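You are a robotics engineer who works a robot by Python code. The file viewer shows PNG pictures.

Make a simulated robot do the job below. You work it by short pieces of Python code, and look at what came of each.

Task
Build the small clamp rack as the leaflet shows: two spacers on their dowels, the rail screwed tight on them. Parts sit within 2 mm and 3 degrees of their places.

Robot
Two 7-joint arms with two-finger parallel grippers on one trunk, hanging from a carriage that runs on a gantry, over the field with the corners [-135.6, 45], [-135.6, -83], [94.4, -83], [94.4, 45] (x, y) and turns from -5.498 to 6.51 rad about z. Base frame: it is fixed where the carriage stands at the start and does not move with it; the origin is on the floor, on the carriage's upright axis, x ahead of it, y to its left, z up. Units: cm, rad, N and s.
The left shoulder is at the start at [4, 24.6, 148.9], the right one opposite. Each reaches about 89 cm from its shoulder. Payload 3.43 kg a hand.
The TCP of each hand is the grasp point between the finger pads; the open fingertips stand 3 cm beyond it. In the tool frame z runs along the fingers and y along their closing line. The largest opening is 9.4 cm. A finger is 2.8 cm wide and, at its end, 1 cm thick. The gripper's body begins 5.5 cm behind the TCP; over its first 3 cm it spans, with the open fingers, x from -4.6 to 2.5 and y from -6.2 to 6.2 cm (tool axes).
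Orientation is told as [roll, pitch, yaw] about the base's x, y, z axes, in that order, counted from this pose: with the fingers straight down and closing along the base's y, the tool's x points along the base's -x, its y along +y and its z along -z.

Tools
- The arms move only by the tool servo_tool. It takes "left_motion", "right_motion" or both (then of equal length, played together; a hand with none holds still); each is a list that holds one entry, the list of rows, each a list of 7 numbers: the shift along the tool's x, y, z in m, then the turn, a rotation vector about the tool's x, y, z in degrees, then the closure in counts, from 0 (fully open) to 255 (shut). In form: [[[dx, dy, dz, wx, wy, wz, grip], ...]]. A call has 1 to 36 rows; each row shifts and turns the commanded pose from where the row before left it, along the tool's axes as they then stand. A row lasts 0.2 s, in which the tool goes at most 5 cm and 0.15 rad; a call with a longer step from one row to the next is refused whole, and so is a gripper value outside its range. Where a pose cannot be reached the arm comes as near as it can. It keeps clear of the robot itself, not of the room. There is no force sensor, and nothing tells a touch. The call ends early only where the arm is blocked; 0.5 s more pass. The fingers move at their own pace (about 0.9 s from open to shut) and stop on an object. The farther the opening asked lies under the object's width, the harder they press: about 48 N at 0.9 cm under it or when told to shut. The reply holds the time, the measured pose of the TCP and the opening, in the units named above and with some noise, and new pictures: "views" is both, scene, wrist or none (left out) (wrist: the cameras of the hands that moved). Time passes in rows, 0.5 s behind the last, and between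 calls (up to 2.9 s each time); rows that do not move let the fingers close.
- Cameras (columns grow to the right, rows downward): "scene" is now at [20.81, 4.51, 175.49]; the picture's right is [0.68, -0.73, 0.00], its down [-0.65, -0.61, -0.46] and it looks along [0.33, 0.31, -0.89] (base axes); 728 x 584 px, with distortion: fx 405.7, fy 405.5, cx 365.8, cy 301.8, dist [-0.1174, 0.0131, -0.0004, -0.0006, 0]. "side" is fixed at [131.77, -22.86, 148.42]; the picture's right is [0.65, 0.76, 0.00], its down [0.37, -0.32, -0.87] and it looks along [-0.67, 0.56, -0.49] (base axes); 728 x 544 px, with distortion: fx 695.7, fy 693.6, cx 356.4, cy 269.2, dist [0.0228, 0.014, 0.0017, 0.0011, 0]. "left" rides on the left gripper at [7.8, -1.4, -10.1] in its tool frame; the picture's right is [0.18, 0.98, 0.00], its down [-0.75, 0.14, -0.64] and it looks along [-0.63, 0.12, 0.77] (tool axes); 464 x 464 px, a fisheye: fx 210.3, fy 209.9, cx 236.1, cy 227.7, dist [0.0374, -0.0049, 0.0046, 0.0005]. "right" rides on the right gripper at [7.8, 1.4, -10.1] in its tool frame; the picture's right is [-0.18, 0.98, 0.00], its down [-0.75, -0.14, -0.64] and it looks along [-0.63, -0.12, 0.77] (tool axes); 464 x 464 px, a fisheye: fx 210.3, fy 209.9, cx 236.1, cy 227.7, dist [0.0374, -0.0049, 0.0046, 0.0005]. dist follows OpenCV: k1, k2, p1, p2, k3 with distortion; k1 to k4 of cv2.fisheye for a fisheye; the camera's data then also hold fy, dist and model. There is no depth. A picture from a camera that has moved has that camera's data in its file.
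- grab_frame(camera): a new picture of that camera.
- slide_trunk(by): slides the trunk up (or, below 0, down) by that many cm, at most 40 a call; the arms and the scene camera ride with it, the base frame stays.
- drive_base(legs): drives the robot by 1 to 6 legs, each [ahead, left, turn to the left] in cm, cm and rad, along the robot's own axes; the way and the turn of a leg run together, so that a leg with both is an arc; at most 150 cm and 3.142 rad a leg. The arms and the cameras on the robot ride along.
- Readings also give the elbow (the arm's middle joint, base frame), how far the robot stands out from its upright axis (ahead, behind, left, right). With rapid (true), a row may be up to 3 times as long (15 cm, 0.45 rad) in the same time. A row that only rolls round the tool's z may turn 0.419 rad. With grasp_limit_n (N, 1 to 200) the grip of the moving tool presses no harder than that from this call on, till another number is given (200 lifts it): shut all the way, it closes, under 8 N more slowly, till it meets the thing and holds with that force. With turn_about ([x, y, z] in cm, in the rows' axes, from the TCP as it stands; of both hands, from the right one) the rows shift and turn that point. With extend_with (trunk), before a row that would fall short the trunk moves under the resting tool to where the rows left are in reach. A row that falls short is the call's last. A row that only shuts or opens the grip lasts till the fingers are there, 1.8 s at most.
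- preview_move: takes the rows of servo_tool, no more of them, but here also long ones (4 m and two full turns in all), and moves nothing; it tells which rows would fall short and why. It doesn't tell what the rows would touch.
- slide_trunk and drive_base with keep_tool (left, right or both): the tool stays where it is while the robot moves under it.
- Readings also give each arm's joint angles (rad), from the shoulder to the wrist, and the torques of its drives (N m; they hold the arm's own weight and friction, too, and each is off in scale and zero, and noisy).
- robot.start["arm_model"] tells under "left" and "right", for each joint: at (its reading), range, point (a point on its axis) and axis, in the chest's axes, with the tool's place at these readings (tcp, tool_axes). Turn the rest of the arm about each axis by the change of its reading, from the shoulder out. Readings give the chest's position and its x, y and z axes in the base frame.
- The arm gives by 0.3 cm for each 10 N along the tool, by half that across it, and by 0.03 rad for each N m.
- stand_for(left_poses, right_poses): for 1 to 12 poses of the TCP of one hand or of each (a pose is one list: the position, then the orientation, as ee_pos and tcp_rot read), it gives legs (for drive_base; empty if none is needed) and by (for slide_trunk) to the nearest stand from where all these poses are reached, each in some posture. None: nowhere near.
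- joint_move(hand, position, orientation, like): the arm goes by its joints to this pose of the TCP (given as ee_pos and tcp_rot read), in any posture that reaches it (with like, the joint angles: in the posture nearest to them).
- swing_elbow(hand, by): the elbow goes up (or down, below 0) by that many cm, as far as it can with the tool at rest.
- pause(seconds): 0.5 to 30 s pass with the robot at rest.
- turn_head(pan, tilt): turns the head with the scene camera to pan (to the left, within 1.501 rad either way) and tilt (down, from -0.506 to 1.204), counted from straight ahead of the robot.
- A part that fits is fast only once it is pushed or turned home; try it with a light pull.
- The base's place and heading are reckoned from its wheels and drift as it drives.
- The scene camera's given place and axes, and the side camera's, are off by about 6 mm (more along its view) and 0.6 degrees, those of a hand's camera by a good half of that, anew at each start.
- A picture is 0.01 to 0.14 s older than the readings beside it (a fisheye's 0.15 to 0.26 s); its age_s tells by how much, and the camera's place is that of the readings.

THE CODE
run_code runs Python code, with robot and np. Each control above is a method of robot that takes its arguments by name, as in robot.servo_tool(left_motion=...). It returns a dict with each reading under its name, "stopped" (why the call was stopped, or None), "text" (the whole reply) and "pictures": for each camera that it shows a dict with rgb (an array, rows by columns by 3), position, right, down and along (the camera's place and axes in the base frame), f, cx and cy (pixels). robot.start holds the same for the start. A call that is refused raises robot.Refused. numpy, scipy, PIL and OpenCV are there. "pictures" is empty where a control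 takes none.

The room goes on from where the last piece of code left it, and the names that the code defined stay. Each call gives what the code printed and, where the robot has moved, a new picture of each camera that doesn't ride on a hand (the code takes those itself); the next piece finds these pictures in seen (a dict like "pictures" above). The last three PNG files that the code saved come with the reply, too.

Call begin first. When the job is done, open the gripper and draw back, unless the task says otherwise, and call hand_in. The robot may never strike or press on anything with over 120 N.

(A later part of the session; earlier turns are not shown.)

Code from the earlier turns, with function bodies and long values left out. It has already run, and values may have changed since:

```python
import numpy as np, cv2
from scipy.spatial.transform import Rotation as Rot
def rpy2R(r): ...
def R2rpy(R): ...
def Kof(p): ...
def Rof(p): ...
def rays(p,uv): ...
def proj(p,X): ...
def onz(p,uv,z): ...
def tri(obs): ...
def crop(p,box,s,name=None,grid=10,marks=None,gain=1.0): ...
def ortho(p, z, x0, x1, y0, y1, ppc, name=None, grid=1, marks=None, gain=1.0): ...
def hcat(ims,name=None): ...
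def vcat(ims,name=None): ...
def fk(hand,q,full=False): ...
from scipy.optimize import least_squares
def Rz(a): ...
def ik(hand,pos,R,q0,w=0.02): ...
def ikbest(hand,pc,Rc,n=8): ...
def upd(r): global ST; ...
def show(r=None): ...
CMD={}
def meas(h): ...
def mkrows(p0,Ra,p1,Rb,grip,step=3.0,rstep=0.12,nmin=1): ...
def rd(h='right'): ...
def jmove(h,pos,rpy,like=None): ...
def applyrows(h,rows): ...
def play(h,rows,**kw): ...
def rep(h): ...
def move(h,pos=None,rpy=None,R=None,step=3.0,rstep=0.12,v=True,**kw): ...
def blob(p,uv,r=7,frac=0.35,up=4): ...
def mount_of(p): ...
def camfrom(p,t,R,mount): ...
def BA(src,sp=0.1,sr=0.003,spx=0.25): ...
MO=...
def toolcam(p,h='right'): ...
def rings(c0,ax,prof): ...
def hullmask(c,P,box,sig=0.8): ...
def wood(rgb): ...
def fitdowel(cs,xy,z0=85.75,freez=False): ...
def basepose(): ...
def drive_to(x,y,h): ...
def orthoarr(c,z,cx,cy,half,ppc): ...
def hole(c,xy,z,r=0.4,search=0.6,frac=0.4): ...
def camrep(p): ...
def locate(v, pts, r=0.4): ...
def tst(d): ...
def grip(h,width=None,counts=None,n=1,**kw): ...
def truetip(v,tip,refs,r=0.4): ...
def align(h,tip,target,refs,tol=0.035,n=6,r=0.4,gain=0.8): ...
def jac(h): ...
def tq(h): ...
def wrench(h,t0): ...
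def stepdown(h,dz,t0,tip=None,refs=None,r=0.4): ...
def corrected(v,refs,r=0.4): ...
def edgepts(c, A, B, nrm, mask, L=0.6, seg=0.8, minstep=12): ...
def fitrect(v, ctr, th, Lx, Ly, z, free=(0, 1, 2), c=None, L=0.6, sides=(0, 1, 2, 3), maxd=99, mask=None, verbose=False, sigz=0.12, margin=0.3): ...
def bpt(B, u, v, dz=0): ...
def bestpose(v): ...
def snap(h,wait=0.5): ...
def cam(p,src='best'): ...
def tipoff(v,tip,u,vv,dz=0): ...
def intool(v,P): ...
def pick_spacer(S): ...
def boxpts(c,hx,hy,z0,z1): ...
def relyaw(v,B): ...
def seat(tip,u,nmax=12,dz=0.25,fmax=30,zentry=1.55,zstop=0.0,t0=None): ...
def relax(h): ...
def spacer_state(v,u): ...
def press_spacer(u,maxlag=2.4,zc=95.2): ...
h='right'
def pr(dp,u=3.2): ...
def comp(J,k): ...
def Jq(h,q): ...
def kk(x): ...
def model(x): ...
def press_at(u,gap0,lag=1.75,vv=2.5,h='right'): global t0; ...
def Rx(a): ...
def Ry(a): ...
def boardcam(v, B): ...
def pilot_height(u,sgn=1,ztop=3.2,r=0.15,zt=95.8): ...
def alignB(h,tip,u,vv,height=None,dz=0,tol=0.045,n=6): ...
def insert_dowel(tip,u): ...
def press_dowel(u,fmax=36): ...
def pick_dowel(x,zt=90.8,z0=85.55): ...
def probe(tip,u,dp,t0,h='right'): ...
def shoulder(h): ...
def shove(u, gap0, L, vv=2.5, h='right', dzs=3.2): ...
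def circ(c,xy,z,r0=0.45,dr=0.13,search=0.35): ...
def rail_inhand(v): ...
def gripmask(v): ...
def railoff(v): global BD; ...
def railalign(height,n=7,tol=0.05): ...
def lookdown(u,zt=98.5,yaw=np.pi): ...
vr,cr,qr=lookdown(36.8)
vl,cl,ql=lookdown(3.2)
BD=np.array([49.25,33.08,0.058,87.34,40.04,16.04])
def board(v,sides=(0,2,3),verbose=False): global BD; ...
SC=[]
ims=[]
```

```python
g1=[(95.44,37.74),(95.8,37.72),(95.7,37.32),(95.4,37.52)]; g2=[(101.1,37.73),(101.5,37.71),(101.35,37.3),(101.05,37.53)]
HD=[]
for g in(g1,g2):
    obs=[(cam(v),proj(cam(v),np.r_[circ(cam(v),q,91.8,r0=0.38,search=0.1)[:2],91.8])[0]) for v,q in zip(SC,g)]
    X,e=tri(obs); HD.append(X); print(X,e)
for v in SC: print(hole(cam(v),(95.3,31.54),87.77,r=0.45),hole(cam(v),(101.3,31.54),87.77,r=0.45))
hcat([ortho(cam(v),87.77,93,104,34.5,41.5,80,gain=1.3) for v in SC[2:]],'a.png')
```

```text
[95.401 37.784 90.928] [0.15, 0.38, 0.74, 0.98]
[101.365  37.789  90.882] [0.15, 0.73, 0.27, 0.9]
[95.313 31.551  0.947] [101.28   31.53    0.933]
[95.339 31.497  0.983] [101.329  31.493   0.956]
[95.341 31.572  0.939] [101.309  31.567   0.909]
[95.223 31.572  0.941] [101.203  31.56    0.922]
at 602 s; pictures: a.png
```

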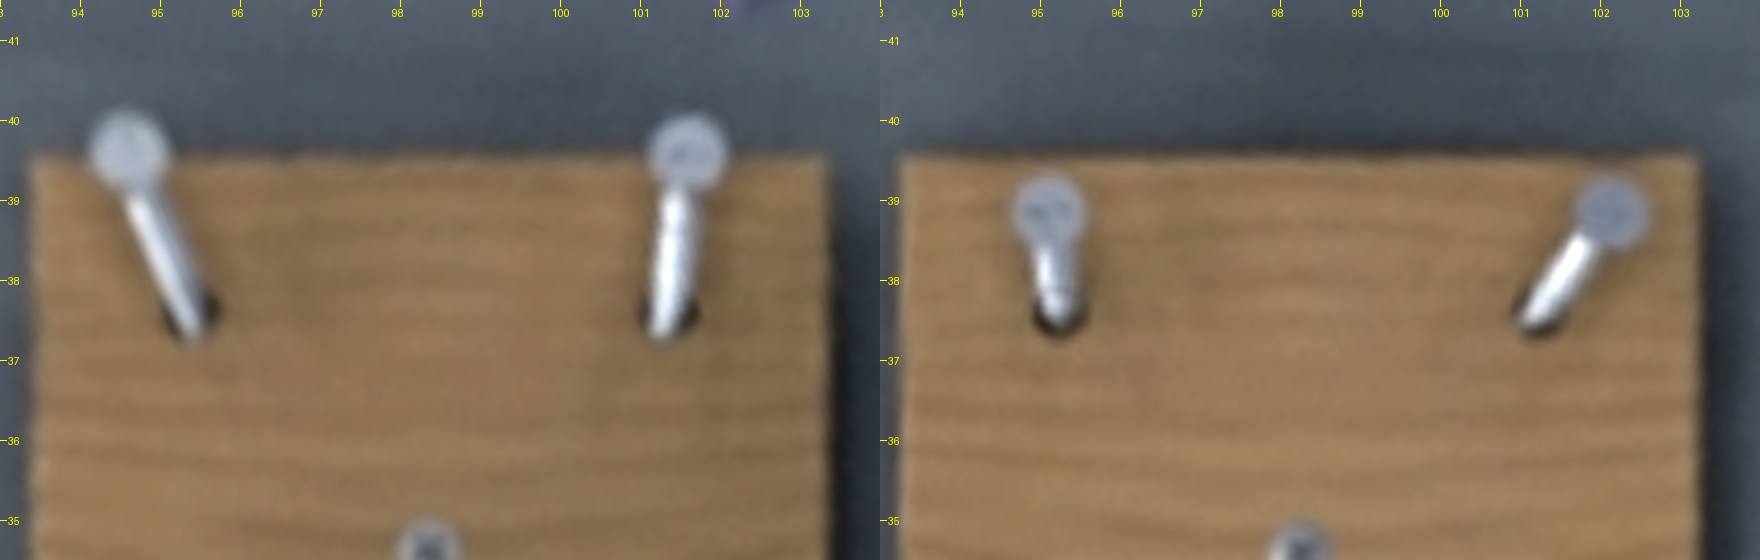

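```python
def pick_screw(Hd,holey):
    grip(h,2.6)
    move(h,[Hd[0],holey+0.05,97.5],[0,0,np.pi],v=False); move(h,[Hd[0],holey+0.05,93.45],step=1.2)
    for i in range(4):
        v2=snap(h); q=circ(cam(v2),Hd,90.9,r0=0.39,search=0.25); it=intool(v2,np.r_[q[:2],90.9]); print('head',q,'in tool',it)
        want=np.array([0.0,0.01-(Hd[1]-holey-0.05)]); e=it[:2]-want
        if np.abs(e).max()<0.08 or i==3: break
        move(h,CMD[h][0]+CMD[h][1]@np.r_[e*0.7,0],v=False)
    grip(h,1.5); grip(h,counts=255,grasp_limit_n=18); v3=snap(h)
    move(h,CMD[h][0]+[0,0,1.0],step=0.5,v=False); move(h,CMD[h][0]+[0,0,4.0],step=1.2); v4=snap(h)
    tc=toolcam(v4)
    hcat([crop(v,(210,150,270,230),10,marks=proj(tc,[[it[0],0.01,it[2]+k] for k in(0,3,4,5)]),gain=1.3) for v in (v2,v3,v4)],'a.png')
    return it
move(h,[96,38,99],[0,0,np.pi],v=False)
it=pick_screw(HD[0],37.55)
s=snap('side',0); m=proj(s,CMD[h][0]-[0,0,5])[0]; crop(s,(m[0]-45,m[1]-45,m[0]+45,m[1]+45),10,'b.png',gain=1.3)
```

```text
right grip 184 -> 2.63
r cmd [95.401 37.6   93.45 ] err [-0.181  0.07  -0.02 ] [0.    0.    0.007] q [0.787, 1.422, -1.805, 1.183, -0.571, 0.223, 0.241] w 2.63 cz 148.88
head [95.488 37.757  0.793] in tool [ 0.216 -0.144  2.544]
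head [95.443 37.761  0.794] in tool [-0.01  -0.101  2.545]
right grip 214 -> 1.52
right grip 255 -> 0.64
r cmd [95.553 37.579 98.45 ] err [-0.303  0.081  0.12 ] [ 0.002 -0.002  0.007] q [0.853, 1.55, -1.738, 1.316, -0.698, 0.182, 0.195] w 0.64 cz 148.87
at 614 s; pictures: scene, side, a.png, b.png
```

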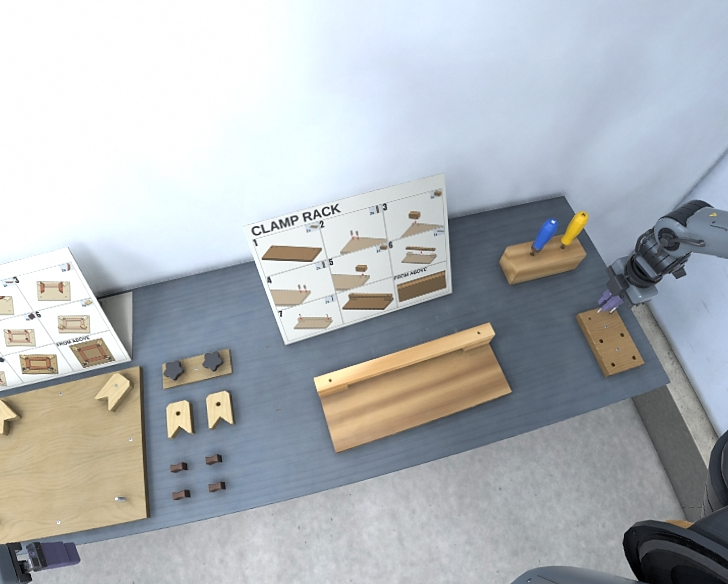

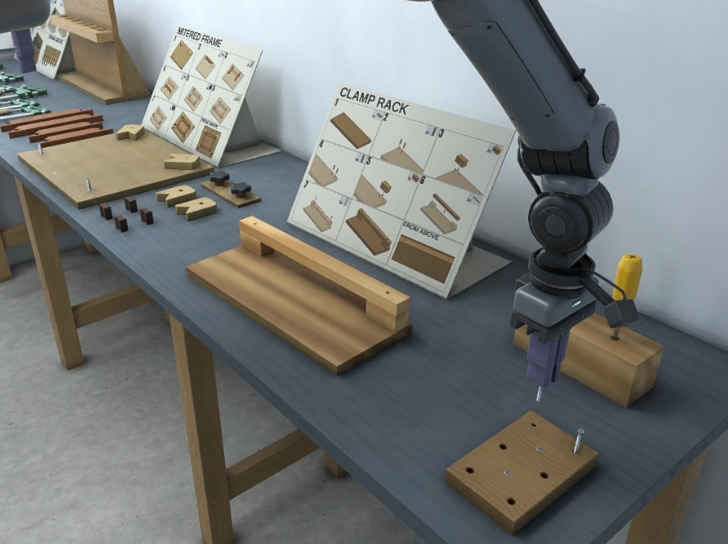

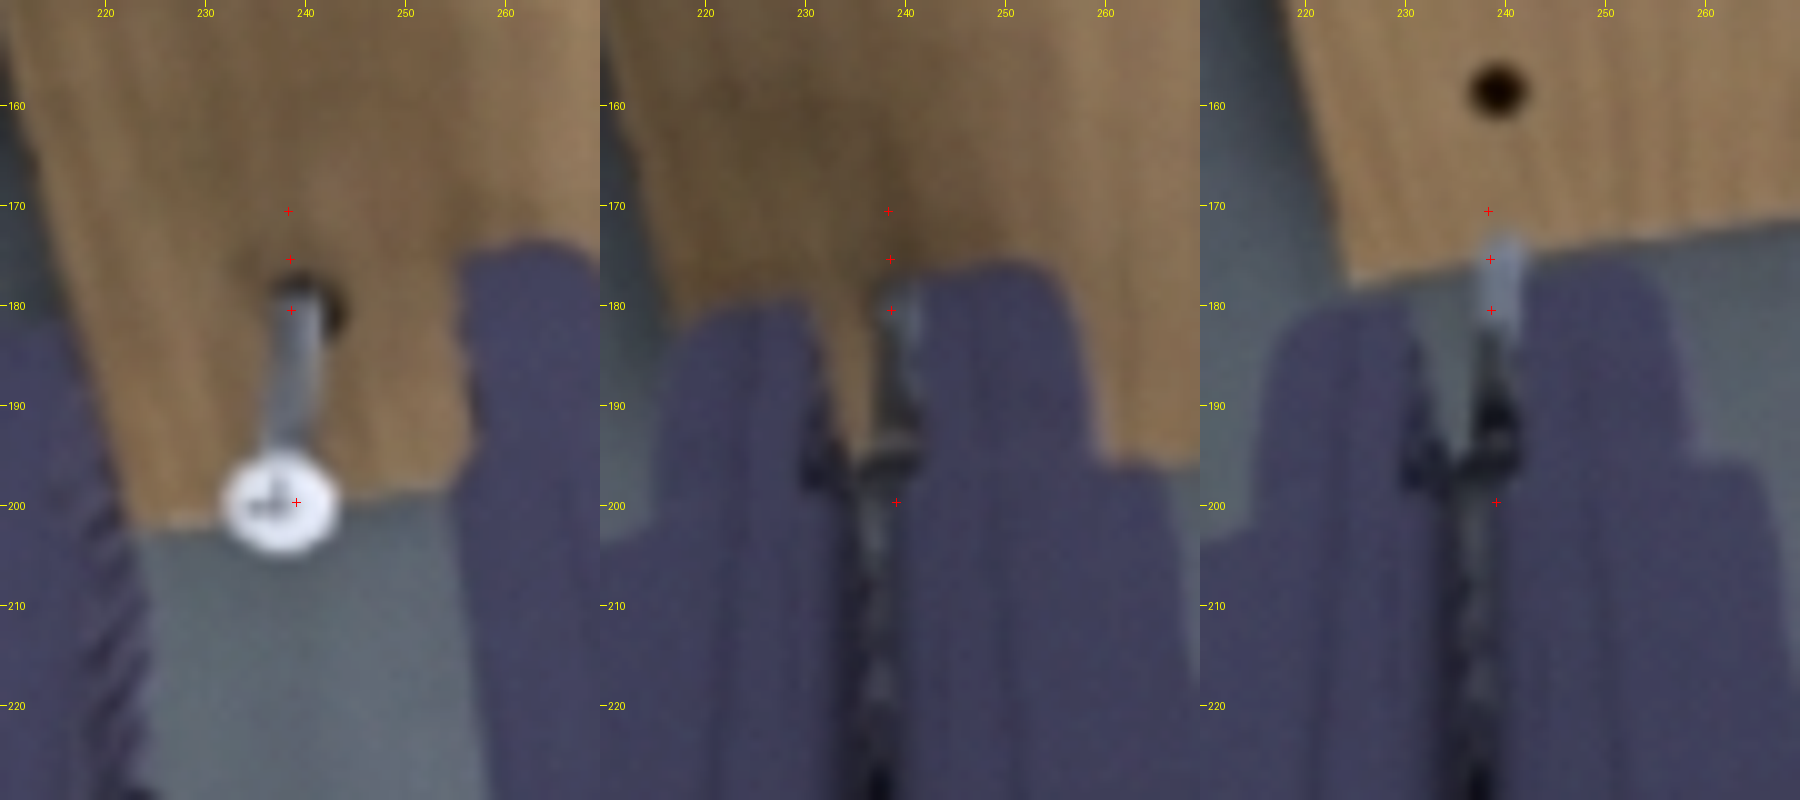

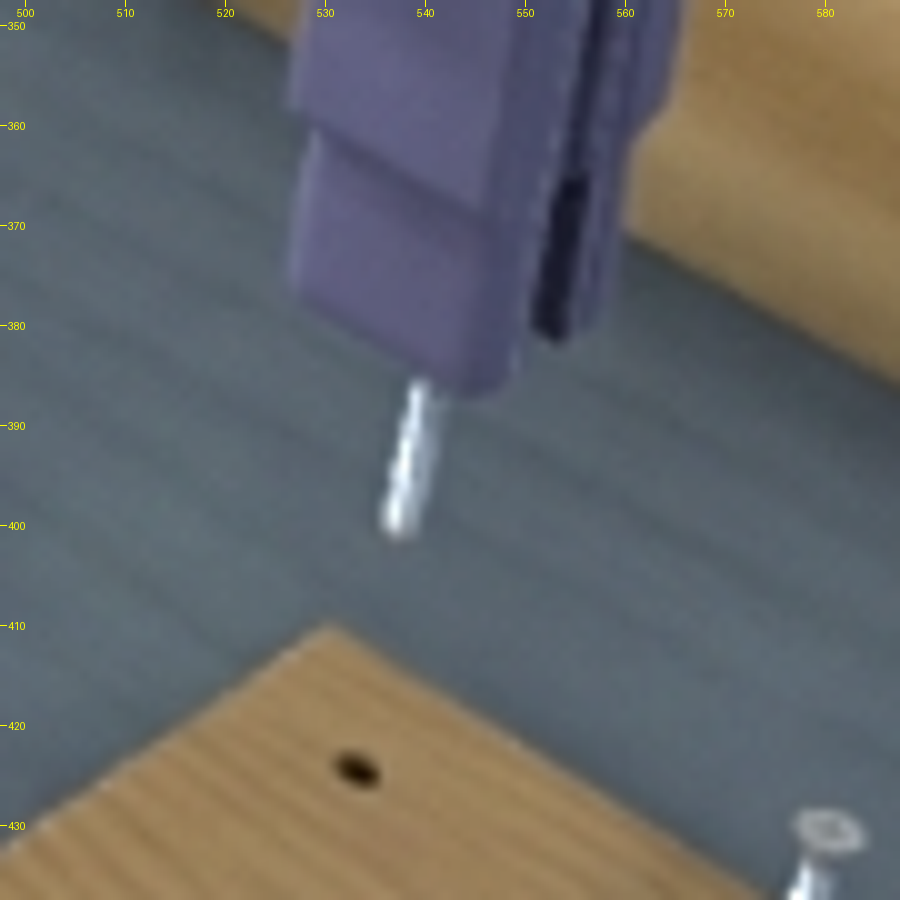

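```python
def avgside(n=4):
    ps=[robot.grab_frame(camera='side')['pictures']['side'] for i in range(n)]
    p=dict(ps[0]); p['rgb']=np.mean([q['rgb'] for q in ps],0).astype(np.uint8); return p
s=avgside()
known=[((95.3,25.54,87.77),(470,470)),((101.3,25.54,87.77),(511,501)),((95.3,31.54,87.77),(503,446)),((101.3,31.54,87.77),(544,475)),((95.3,37.54,87.77),(533,424.5)),
(bpt(BD,3.22,2.52,5.25),(255,223)),(bpt(BD,36.84,2.45,5.25),(387,292))]
KP=np.array([k[0] for k in known]); KU=np.array([blob(s,k[1],r=6)[0] for k in known])
def sidecam(s,x):
    c=dict(s); c['position']=np.array(s['position'])+x[:3]; M=Rof(s)@Rot.from_rotvec(x[3:6]).as_matrix().T; c['right'],c['down'],c['along']=M; return c
sol=least_squares(lambda x:np.r_[(proj(sidecam(s,x),KP)-KU).ravel()/0.4,x[:3]/1.0,x[3:]/0.015],np.zeros(6)); SX=sol.x; print(SX,np.round(sol.fun[:14]*0.4,2))
move(h,[88,36,100],v=False); ims=[]; TV=[]
for yaw in(np.pi,np.pi+1.57):
    move(h,[88,36,98],[0,0,yaw],v=False); v=snap(h); s=avgside(); c=sidecam(s,SX); TV.append((v,c))
    t,R=v['best']; uv=proj(c,[t+R@[0,0,z] for z in(3.45,5.55,6.55,7.55)]); m=uv[1]
    ims.append(crop(s,(m[0]-20,m[1]-25,m[0]+20,m[1]+25),12,marks=uv,grid=5))
ims.append(crop(v,(220,160,260,210),12,grid=5,marks=proj(toolcam(v),[[0,0.01,z] for z in(2.55,5.55,6.55,7.55)]),gain=1.2))
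hcat(ims,'a.png')
```

```text
[-0.011  0.011 -0.26   0.001 -0.004 -0.001] [ 0.03 -0.04 -0.09  0.1   0.04 -0.11  0.04 -0.03  0.19 -0.14  0.2  -0.27 -0.41  0.49]
at 620 s; pictures: scene, side, a.png
```

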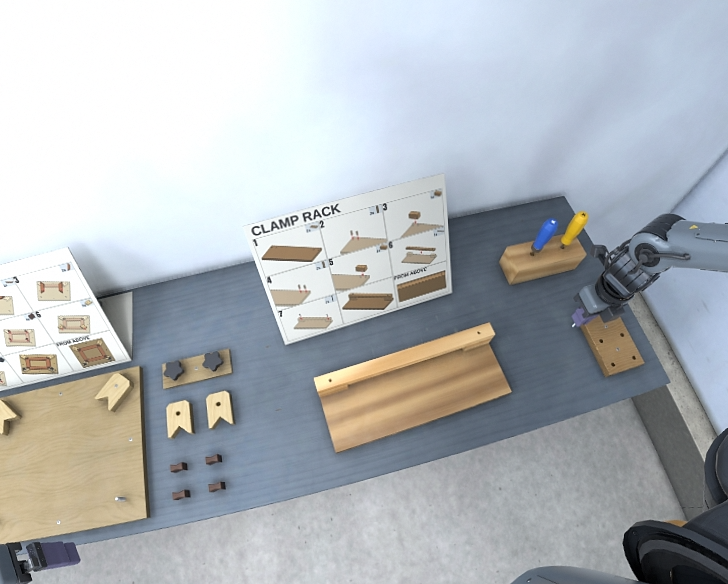

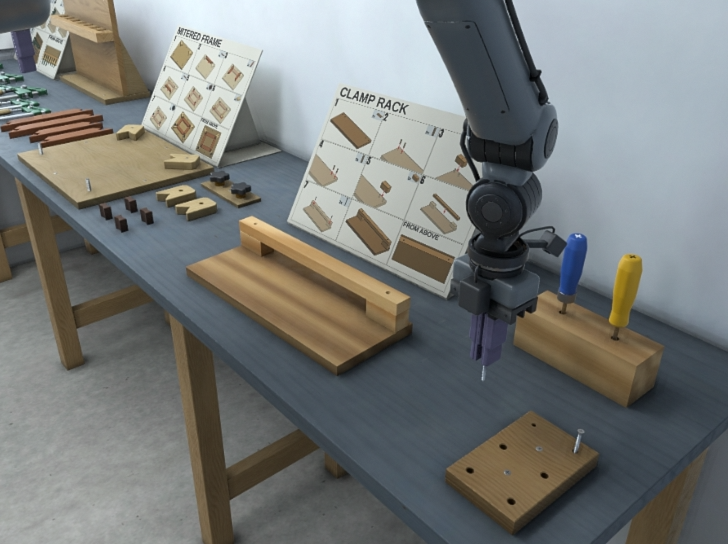

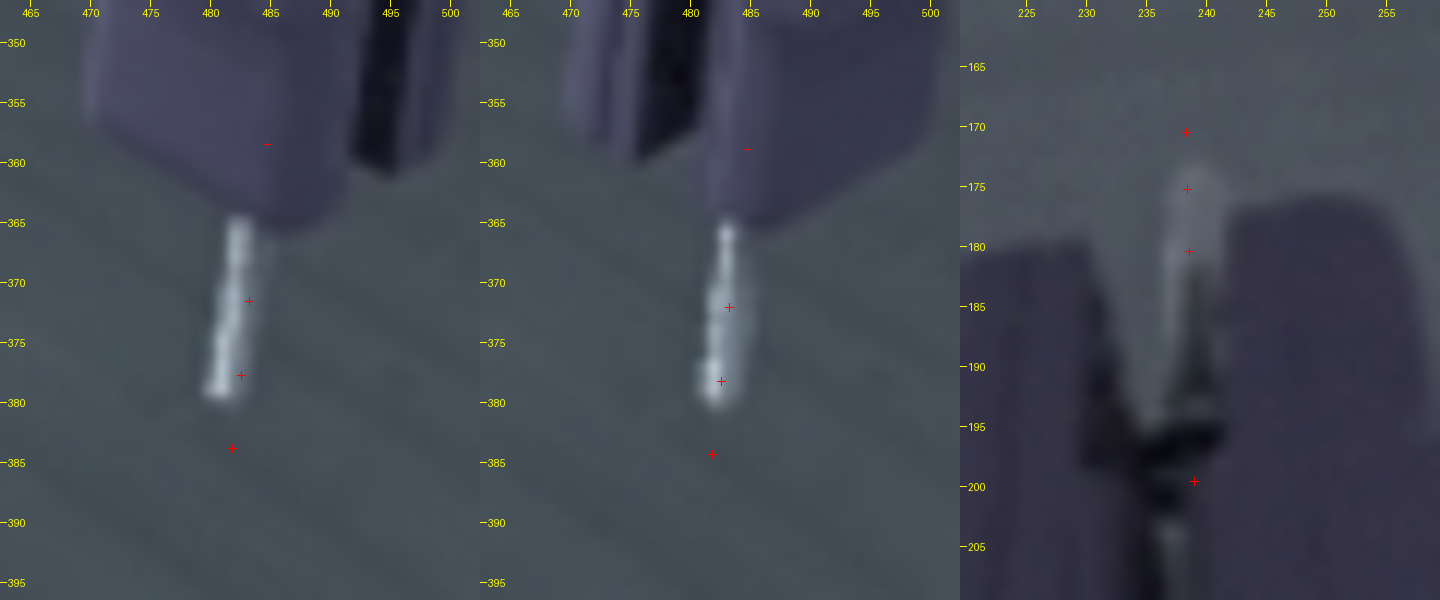

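```python
stip=np.array([-0.06,0.09,7.05]); ZR=5.22
move(h,[86,34,104],[0,0,np.pi],v=False); P=bpt(BD,3.22,2.52)
move(h,[P[0],P[1],104],[0,0,np.pi+BD[2]],v=False); move(h,[P[0],P[1],101.8],step=1.2); v=snap(h)
B=board(v,verbose=True); c=boardcam(v,B); q=circ(c,(3.2,-2.5),ZR,r0=0.41,search=0.25); print(q)
a=crop(v,(215,140,265,210),10,grid=5,gain=1.0,marks=proj(toolcam(v),[stip,stip+[0,0,2]]))
v,d=alignB(h,stip,3.2,2.5,height=0.3,dz=ZR,tol=0.05)
s=avgside(2)
hcat([a,crop(v,(215,140,265,210),10,grid=5,gain=1.0,marks=proj(toolcam(v),[stip])),crop(s,(235,190,275,240),14,grid=5)],'a.png')
```

```text
r cmd [ 32.136  37.51  101.8  ] err [-0.106 -0.11  -0.07 ] [0.002 0.003 0.001] q [1.302, 0.386, -1.838, 1.555, -1.194, -0.244, 1.447] w 0.64 cz 148.62
   n [0, 0, 13, 20] mad 0.005
[ 3.099 -2.59   0.682]
  off [-0.285 -0.423  2.182] th 0.0572
  off [-0.017  0.029  0.357] th 0.0572
at 630 s; pictures: scene, side, a.png
```

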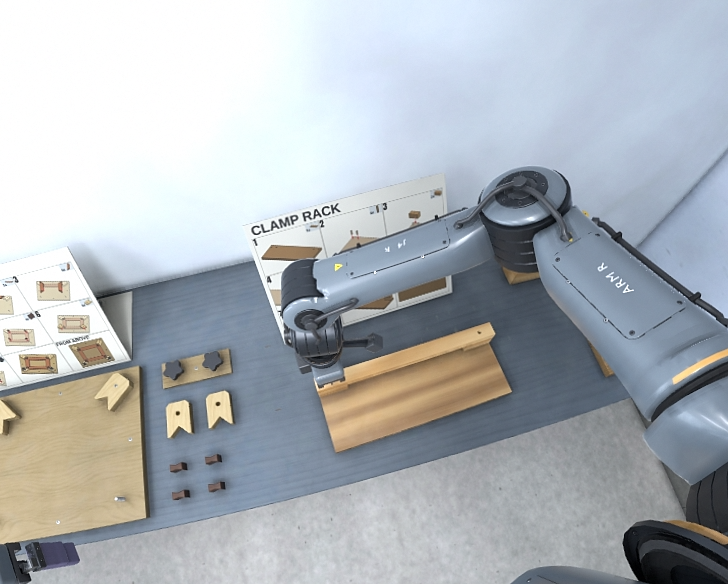

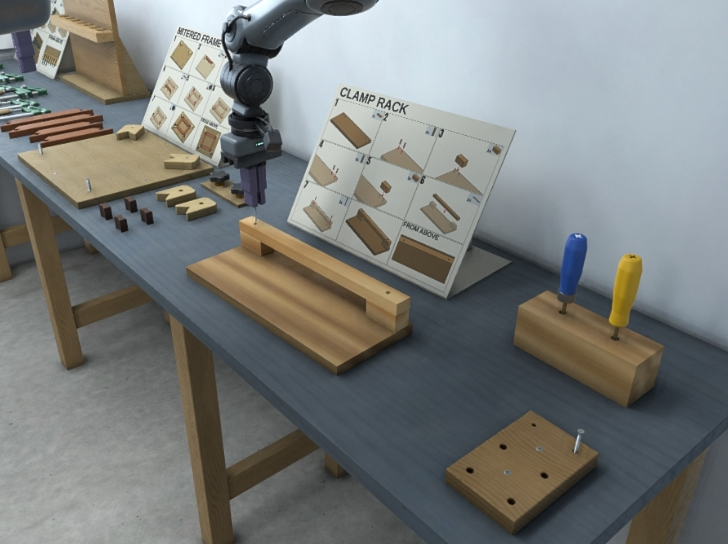

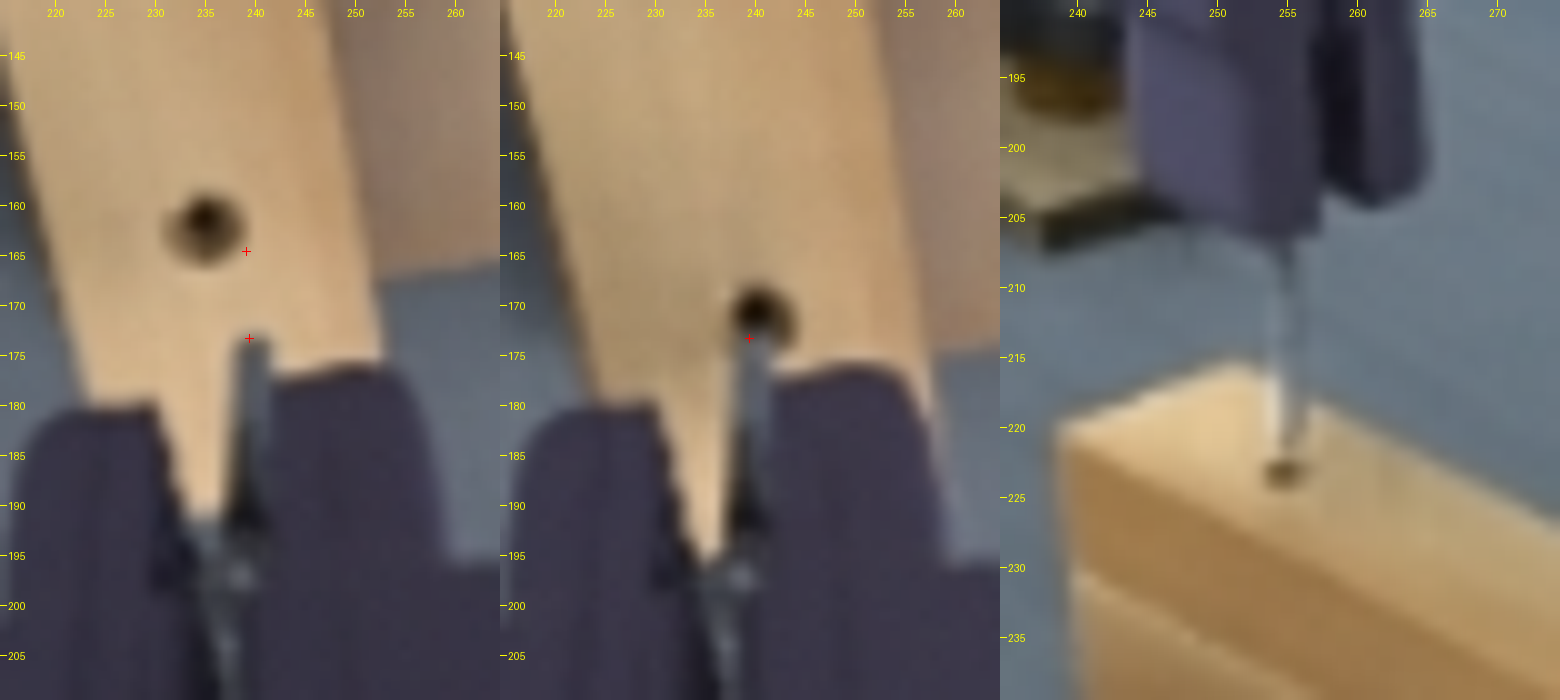

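```python
def lower_screw(stip,u,vv,depth=1.5):
    t0=tq(h); v=snap(h); d,B=tipoff(v,stip,u,vv,ZR); ims=[]
    for i in range(9):
        move(h,CMD[h][0]-np.r_[0.4*d[:2],0.3],v=False); v=snap(h); d,B=tipoff(v,stip,u,vv,ZR); w=wrench(h,t0); lag=v['best'][0][2]-CMD[h][0][2]
        print('  off',d,'F',np.round(w[:3],1),'lag %.2f'%lag); ims.append(crop(v,(222,155,258,205),7,grid=0))
        if d[2]<-depth or w[2]<-5 or lag>0.3: break
    hcat(ims[-7:],'a.png'); return d
d=lower_screw(np.array([-0.06,0.06,7.05]),3.2,2.5)
```

```text
off [-0.019  0.069  0.067] F [-0.4  0.4 -1.4] lag 0.06
  off [ 0.096  0.051 -0.23 ] F [-0.5  0.3 -1. ] lag 0.06
  off [-0.001  0.022 -0.461] F [ 0.2  0.5 -1.5] lag 0.13
  off [-0.039 -0.055 -0.883] F [ 0.1  0.1 -1. ] lag 0.01
  off [-0.009 -0.011 -1.092] F [-0.3  0.3 -0.7] lag 0.10
  off [-0.045 -0.046 -1.456] F [ 0.1 -0.5 -0.9] lag 0.04
  off [ 0.027 -0.029 -1.706] F [-0.9 -0.2 -1.6] lag 0.09
at 638 s; pictures: scene, side, a.png
```

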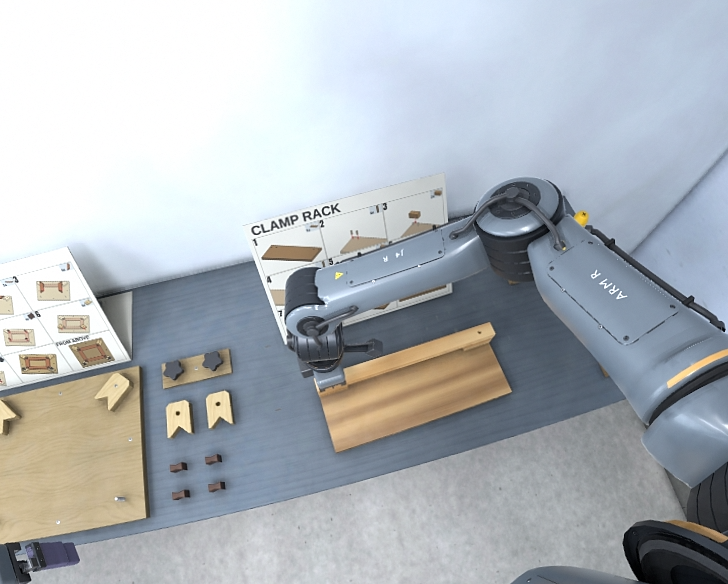

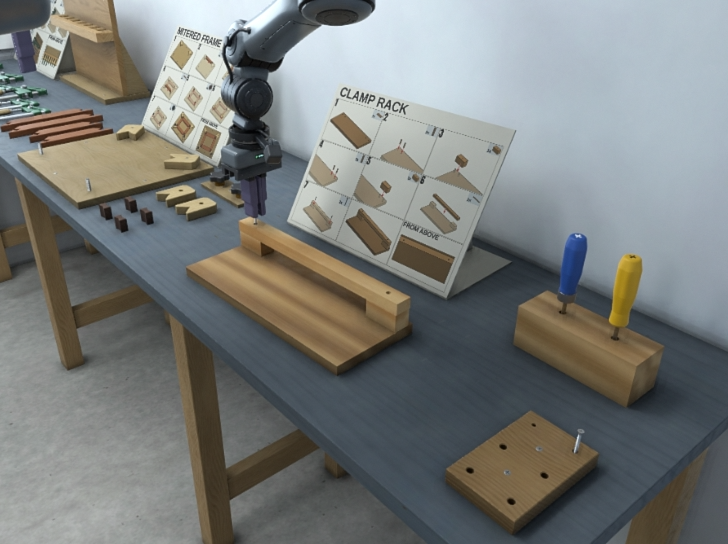

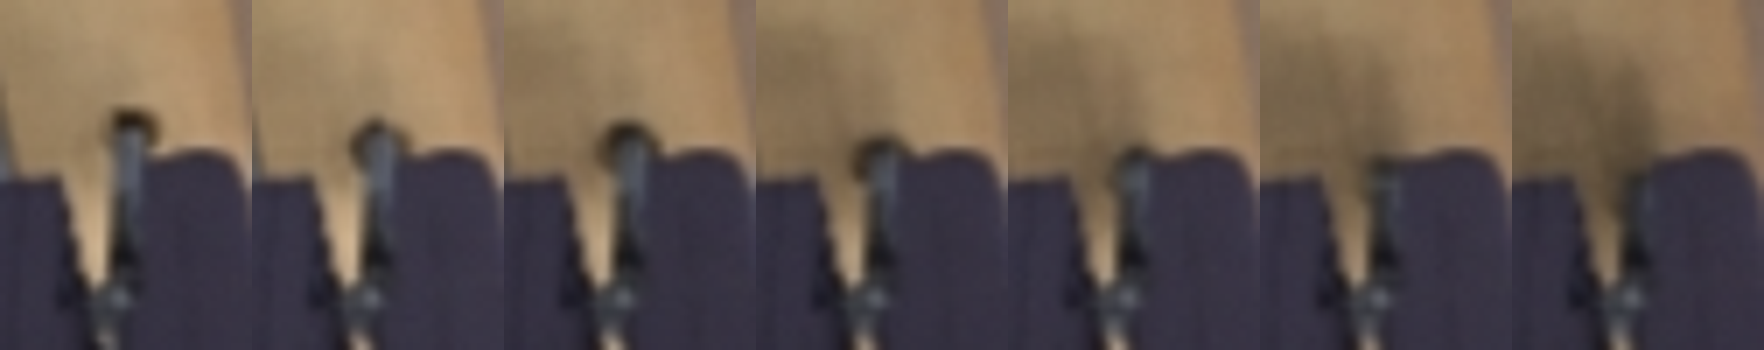

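```python
move(h,CMD[h][0]-[0,0,0.2],v=False)
grip(h,2.5); va=snap(h); move(h,CMD[h][0]+[0,0,3],step=1.5,v=False); grip(h,7.0)
def headpos(u,hz=7.4,sgn=1,zt=100.5):
    obs=[]; ims=[]
    for du in(-6.5*sgn,1.5*sgn):
        P=bpt(BD,u+du,2.0); move(h,[P[0],P[1],zt],[0,0,(np.pi if sgn>0 else 2*np.pi)+BD[2]],v=False); v=snap(h); B=board(v); c=boardcam(v,B)
        q=circ(c,(u,-2.5),hz,r0=0.39,search=0.35); obs.append((c,proj(c,[q[0],q[1],hz])[0])); print('   ',B[:3],q)
        P=bpt(B,20.02,2.52); Rr=fitrect(v,P[:2],B[2],40.02,3.02,92.58,free=(0,1,2),sigz=0.3,maxd=20); print('    rail at hole off',(bpt(Rr,u+0.01,1.51)-bpt(B,u+0.02,2.52))[:2])
        ims.append(ortho(c,hz,u-2,u+2,-4.5,-0.5,150,grid=0.5,marks=[q]))
    X,e=tri(obs); print('head in board frame',X,e); hcat(ims,'a.png'); return X
XL=headpos(3.2)
```

```text
right grip 187 -> 2.54
right grip 65 -> 7.03
    [49.229 33.142  0.06 ] [ 3.342 -2.42   0.786]
    rail at hole off [ 0.067 -0.091]
    [49.273 33.132  0.061] [ 3.175 -2.383  0.797]
    rail at hole off [ 0.057 -0.053]
head in board frame [ 3.37  -2.42   7.737] [0.26, 0.21]
at 645 s; pictures: scene, side, a.png
```

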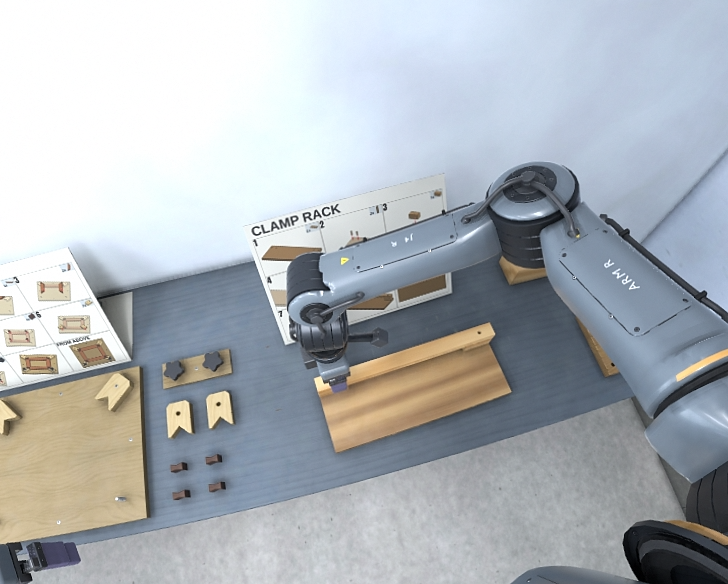

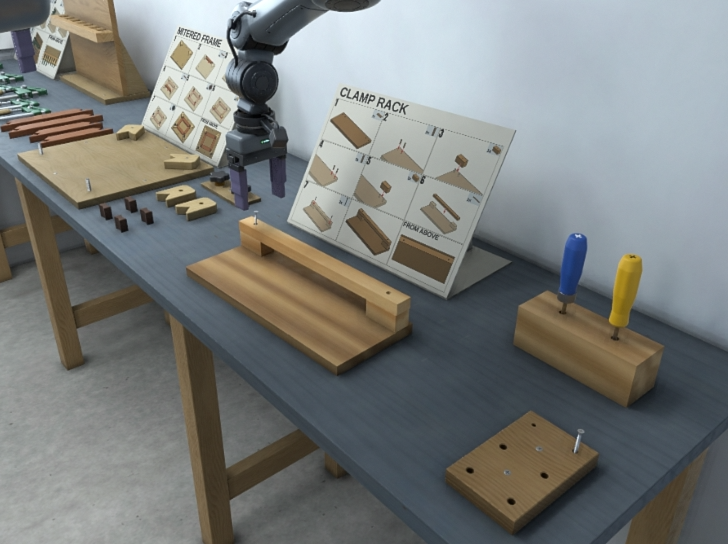

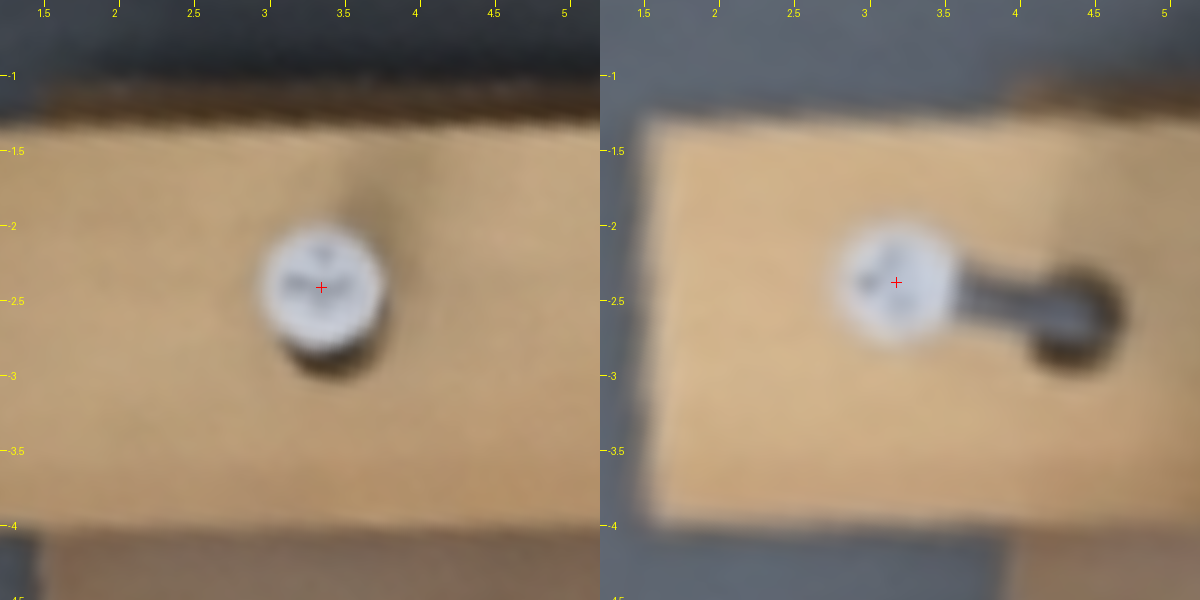

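```python
move(h,[36,35,104],v=False); move(h,[90,36,104],[0,0,np.pi],v=False); move(h,[100,37.6,100],v=False)
it=pick_screw(HD[1],37.55)
def screwviews():
    move(h,[98,36,101],v=False); move(h,[88,34,100],v=False); ims=[]; TV=[]
    for yaw in(np.pi,np.pi+1.57):
        move(h,[88,34,98],[0,0,yaw],v=False); v=snap(h); s=avgside(); c=sidecam(s,SX); TV.append((v,c))
        t,R=v['best']; uv=proj(c,[t+R@[0,0,z] for z in(3.45,5.55,6.55,7.55)]); m=uv[1]; print(uv[2])
        ims.append(crop(s,(m[0]-20,m[1]-25,m[0]+20,m[1]+25),12,marks=uv,grid=5))
    ims.append(crop(TV[0][0],(220,160,260,210),12,grid=5,marks=proj(toolcam(v),[[0,0.01,z] for z in(2.55,5.55,6.55,7.55)]),gain=1.2))
    hcat(ims,'b.png'); return TV
TV=screwviews()
```

```text
right grip 184 -> 2.8
r cmd [101.365  37.6    93.45 ] err [-0.035  0.01   0.05 ] [-0.     0.005  0.007] q [0.869, 1.372, -2.023, 0.96, -0.468, 0.431, 0.229] w 2.8 cz 148.44
head [101.346  37.787   0.789] in tool [ 0.064 -0.165  2.579]
right grip 214 -> 1.67
right grip 255 -> 0.61
r cmd [101.365  37.6    98.45 ] err [-0.095  0.06  -0.03 ] [-0.     0.003  0.007] q [1.0, 1.515, -1.96, 1.107, -0.654, 0.351, 0.112] w 0.61 cz 148.44
[471.922 383.692]
[472.447 383.805]
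at 669 s; pictures: scene, side, a.png, b.png
```

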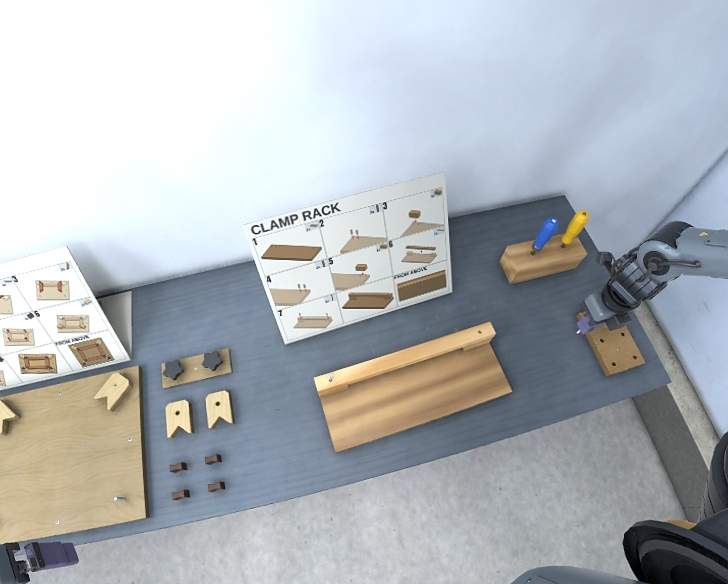

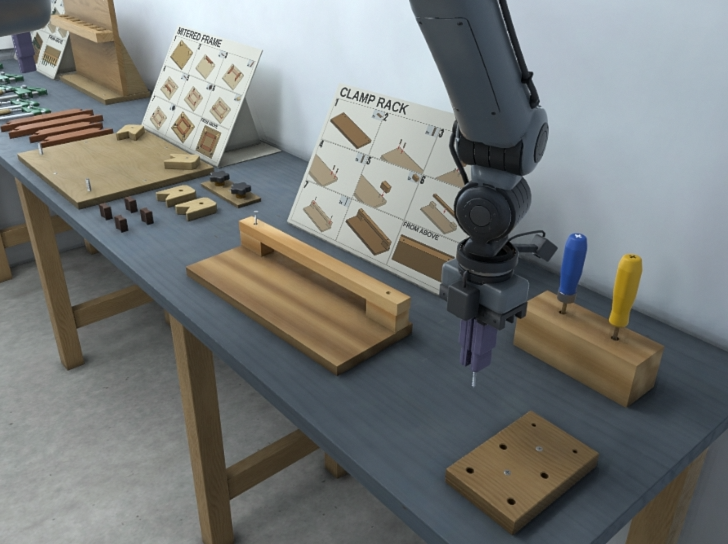

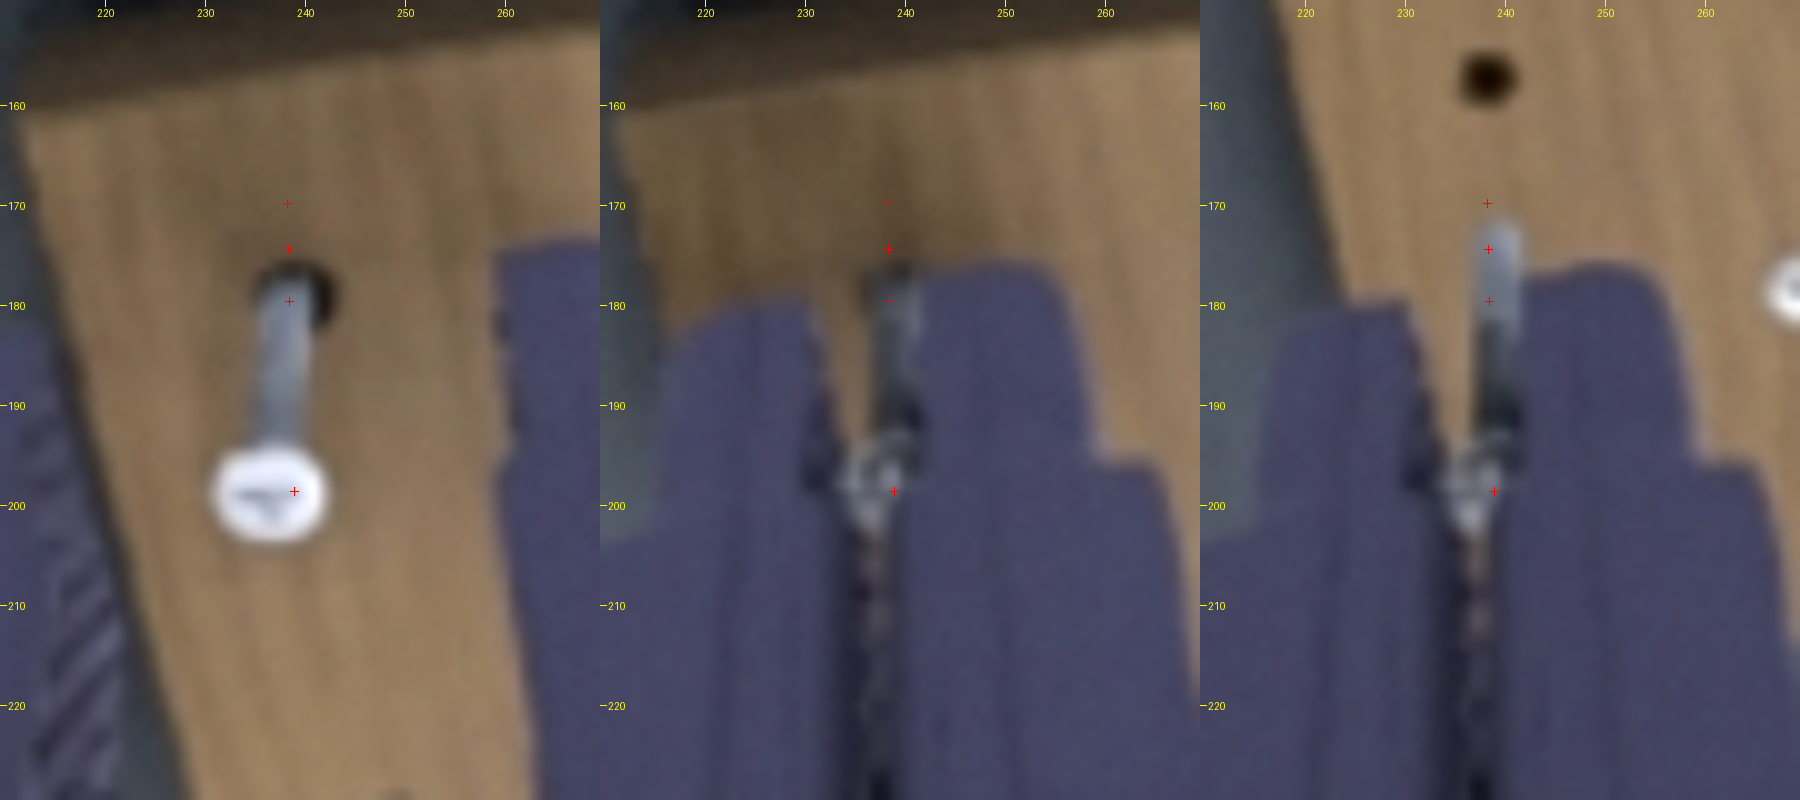

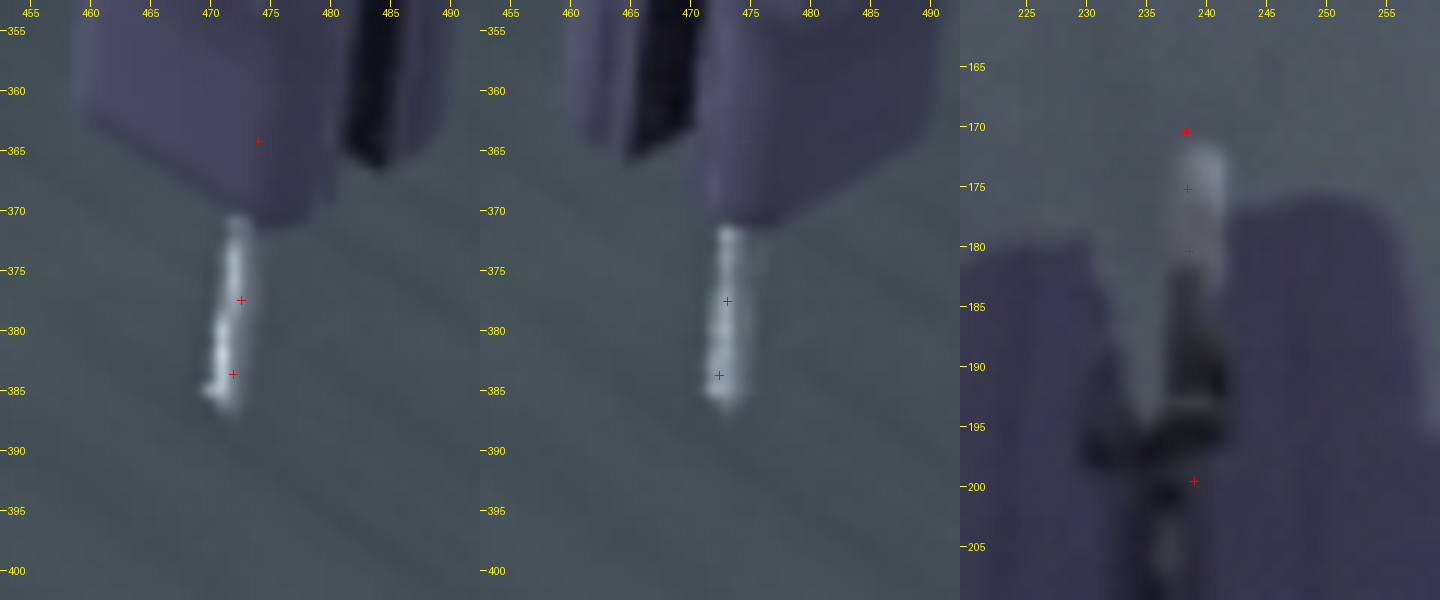

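```python
stip=np.array([0.04,0.07,7.05])
P=bpt(BD,36.82,2.52)
move(h,[84,33,104],v=False); move(h,[P[0],P[1],104],[0,0,2*np.pi+BD[2]],v=False); move(h,[P[0],P[1],101.8],step=1.2); v=snap(h)
def railat(v,u):
    B=board(v); P=bpt(B,20.02,2.52); Rr=fitrect(v,P[:2],B[2],40.02,3.02,92.58,free=(0,1,2),sigz=0.3,maxd=20,verbose=True)
    return Rz(-B[2])[:2,:2]@(bpt(Rr,u+0.01,1.51)-bpt(B,u+0.02,2.52))[:2]
o=railat(v,36.8); c=boardcam(v,BD); q=circ(c,(36.8,-2.5),ZR,r0=0.41,search=0.2); print(o,q)
a=crop(v,(215,140,265,210),10,grid=5,gain=1.0,marks=proj(toolcam(v),[stip,stip+[0,0,2]]))
ut,vt=q[0],-q[1]
v,d=alignB(h,stip,ut,vt,height=0.35,dz=ZR,tol=0.05)
s=avgside(2)
hcat([a,crop(v,(215,140,265,210),10,grid=5,gain=1.0,marks=proj(toolcam(v),[stip])),crop(s,(367,255,407,305),14,grid=5)],'a.png')
```

```text
r cmd [ 65.708  39.641 101.8  ] err [-0.278 -0.131  0.02 ] [ 0.004 -0.001 -0.003] q [0.981, 1.288, -1.539, 1.843, -1.084, -0.293, -2.374] w 0.61 cz 148.79
   n [0, 17, 0, 18] mad 0.003
[-0.     0.075] [36.77 -2.49  0.56]
  off [-0.243 -0.06   2.203] th 0.0588
  off [-0.004  0.074  0.322] th 0.0585
  off [-0.061  0.007  0.369] th 0.0589
  off [-0.056  0.01   0.368] th 0.0590
  off [ 0.067 -0.066  0.287] th 0.0587
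  off [-0.024 -0.012  0.324] th 0.0591
at 680 s; pictures: scene, side, a.png
```

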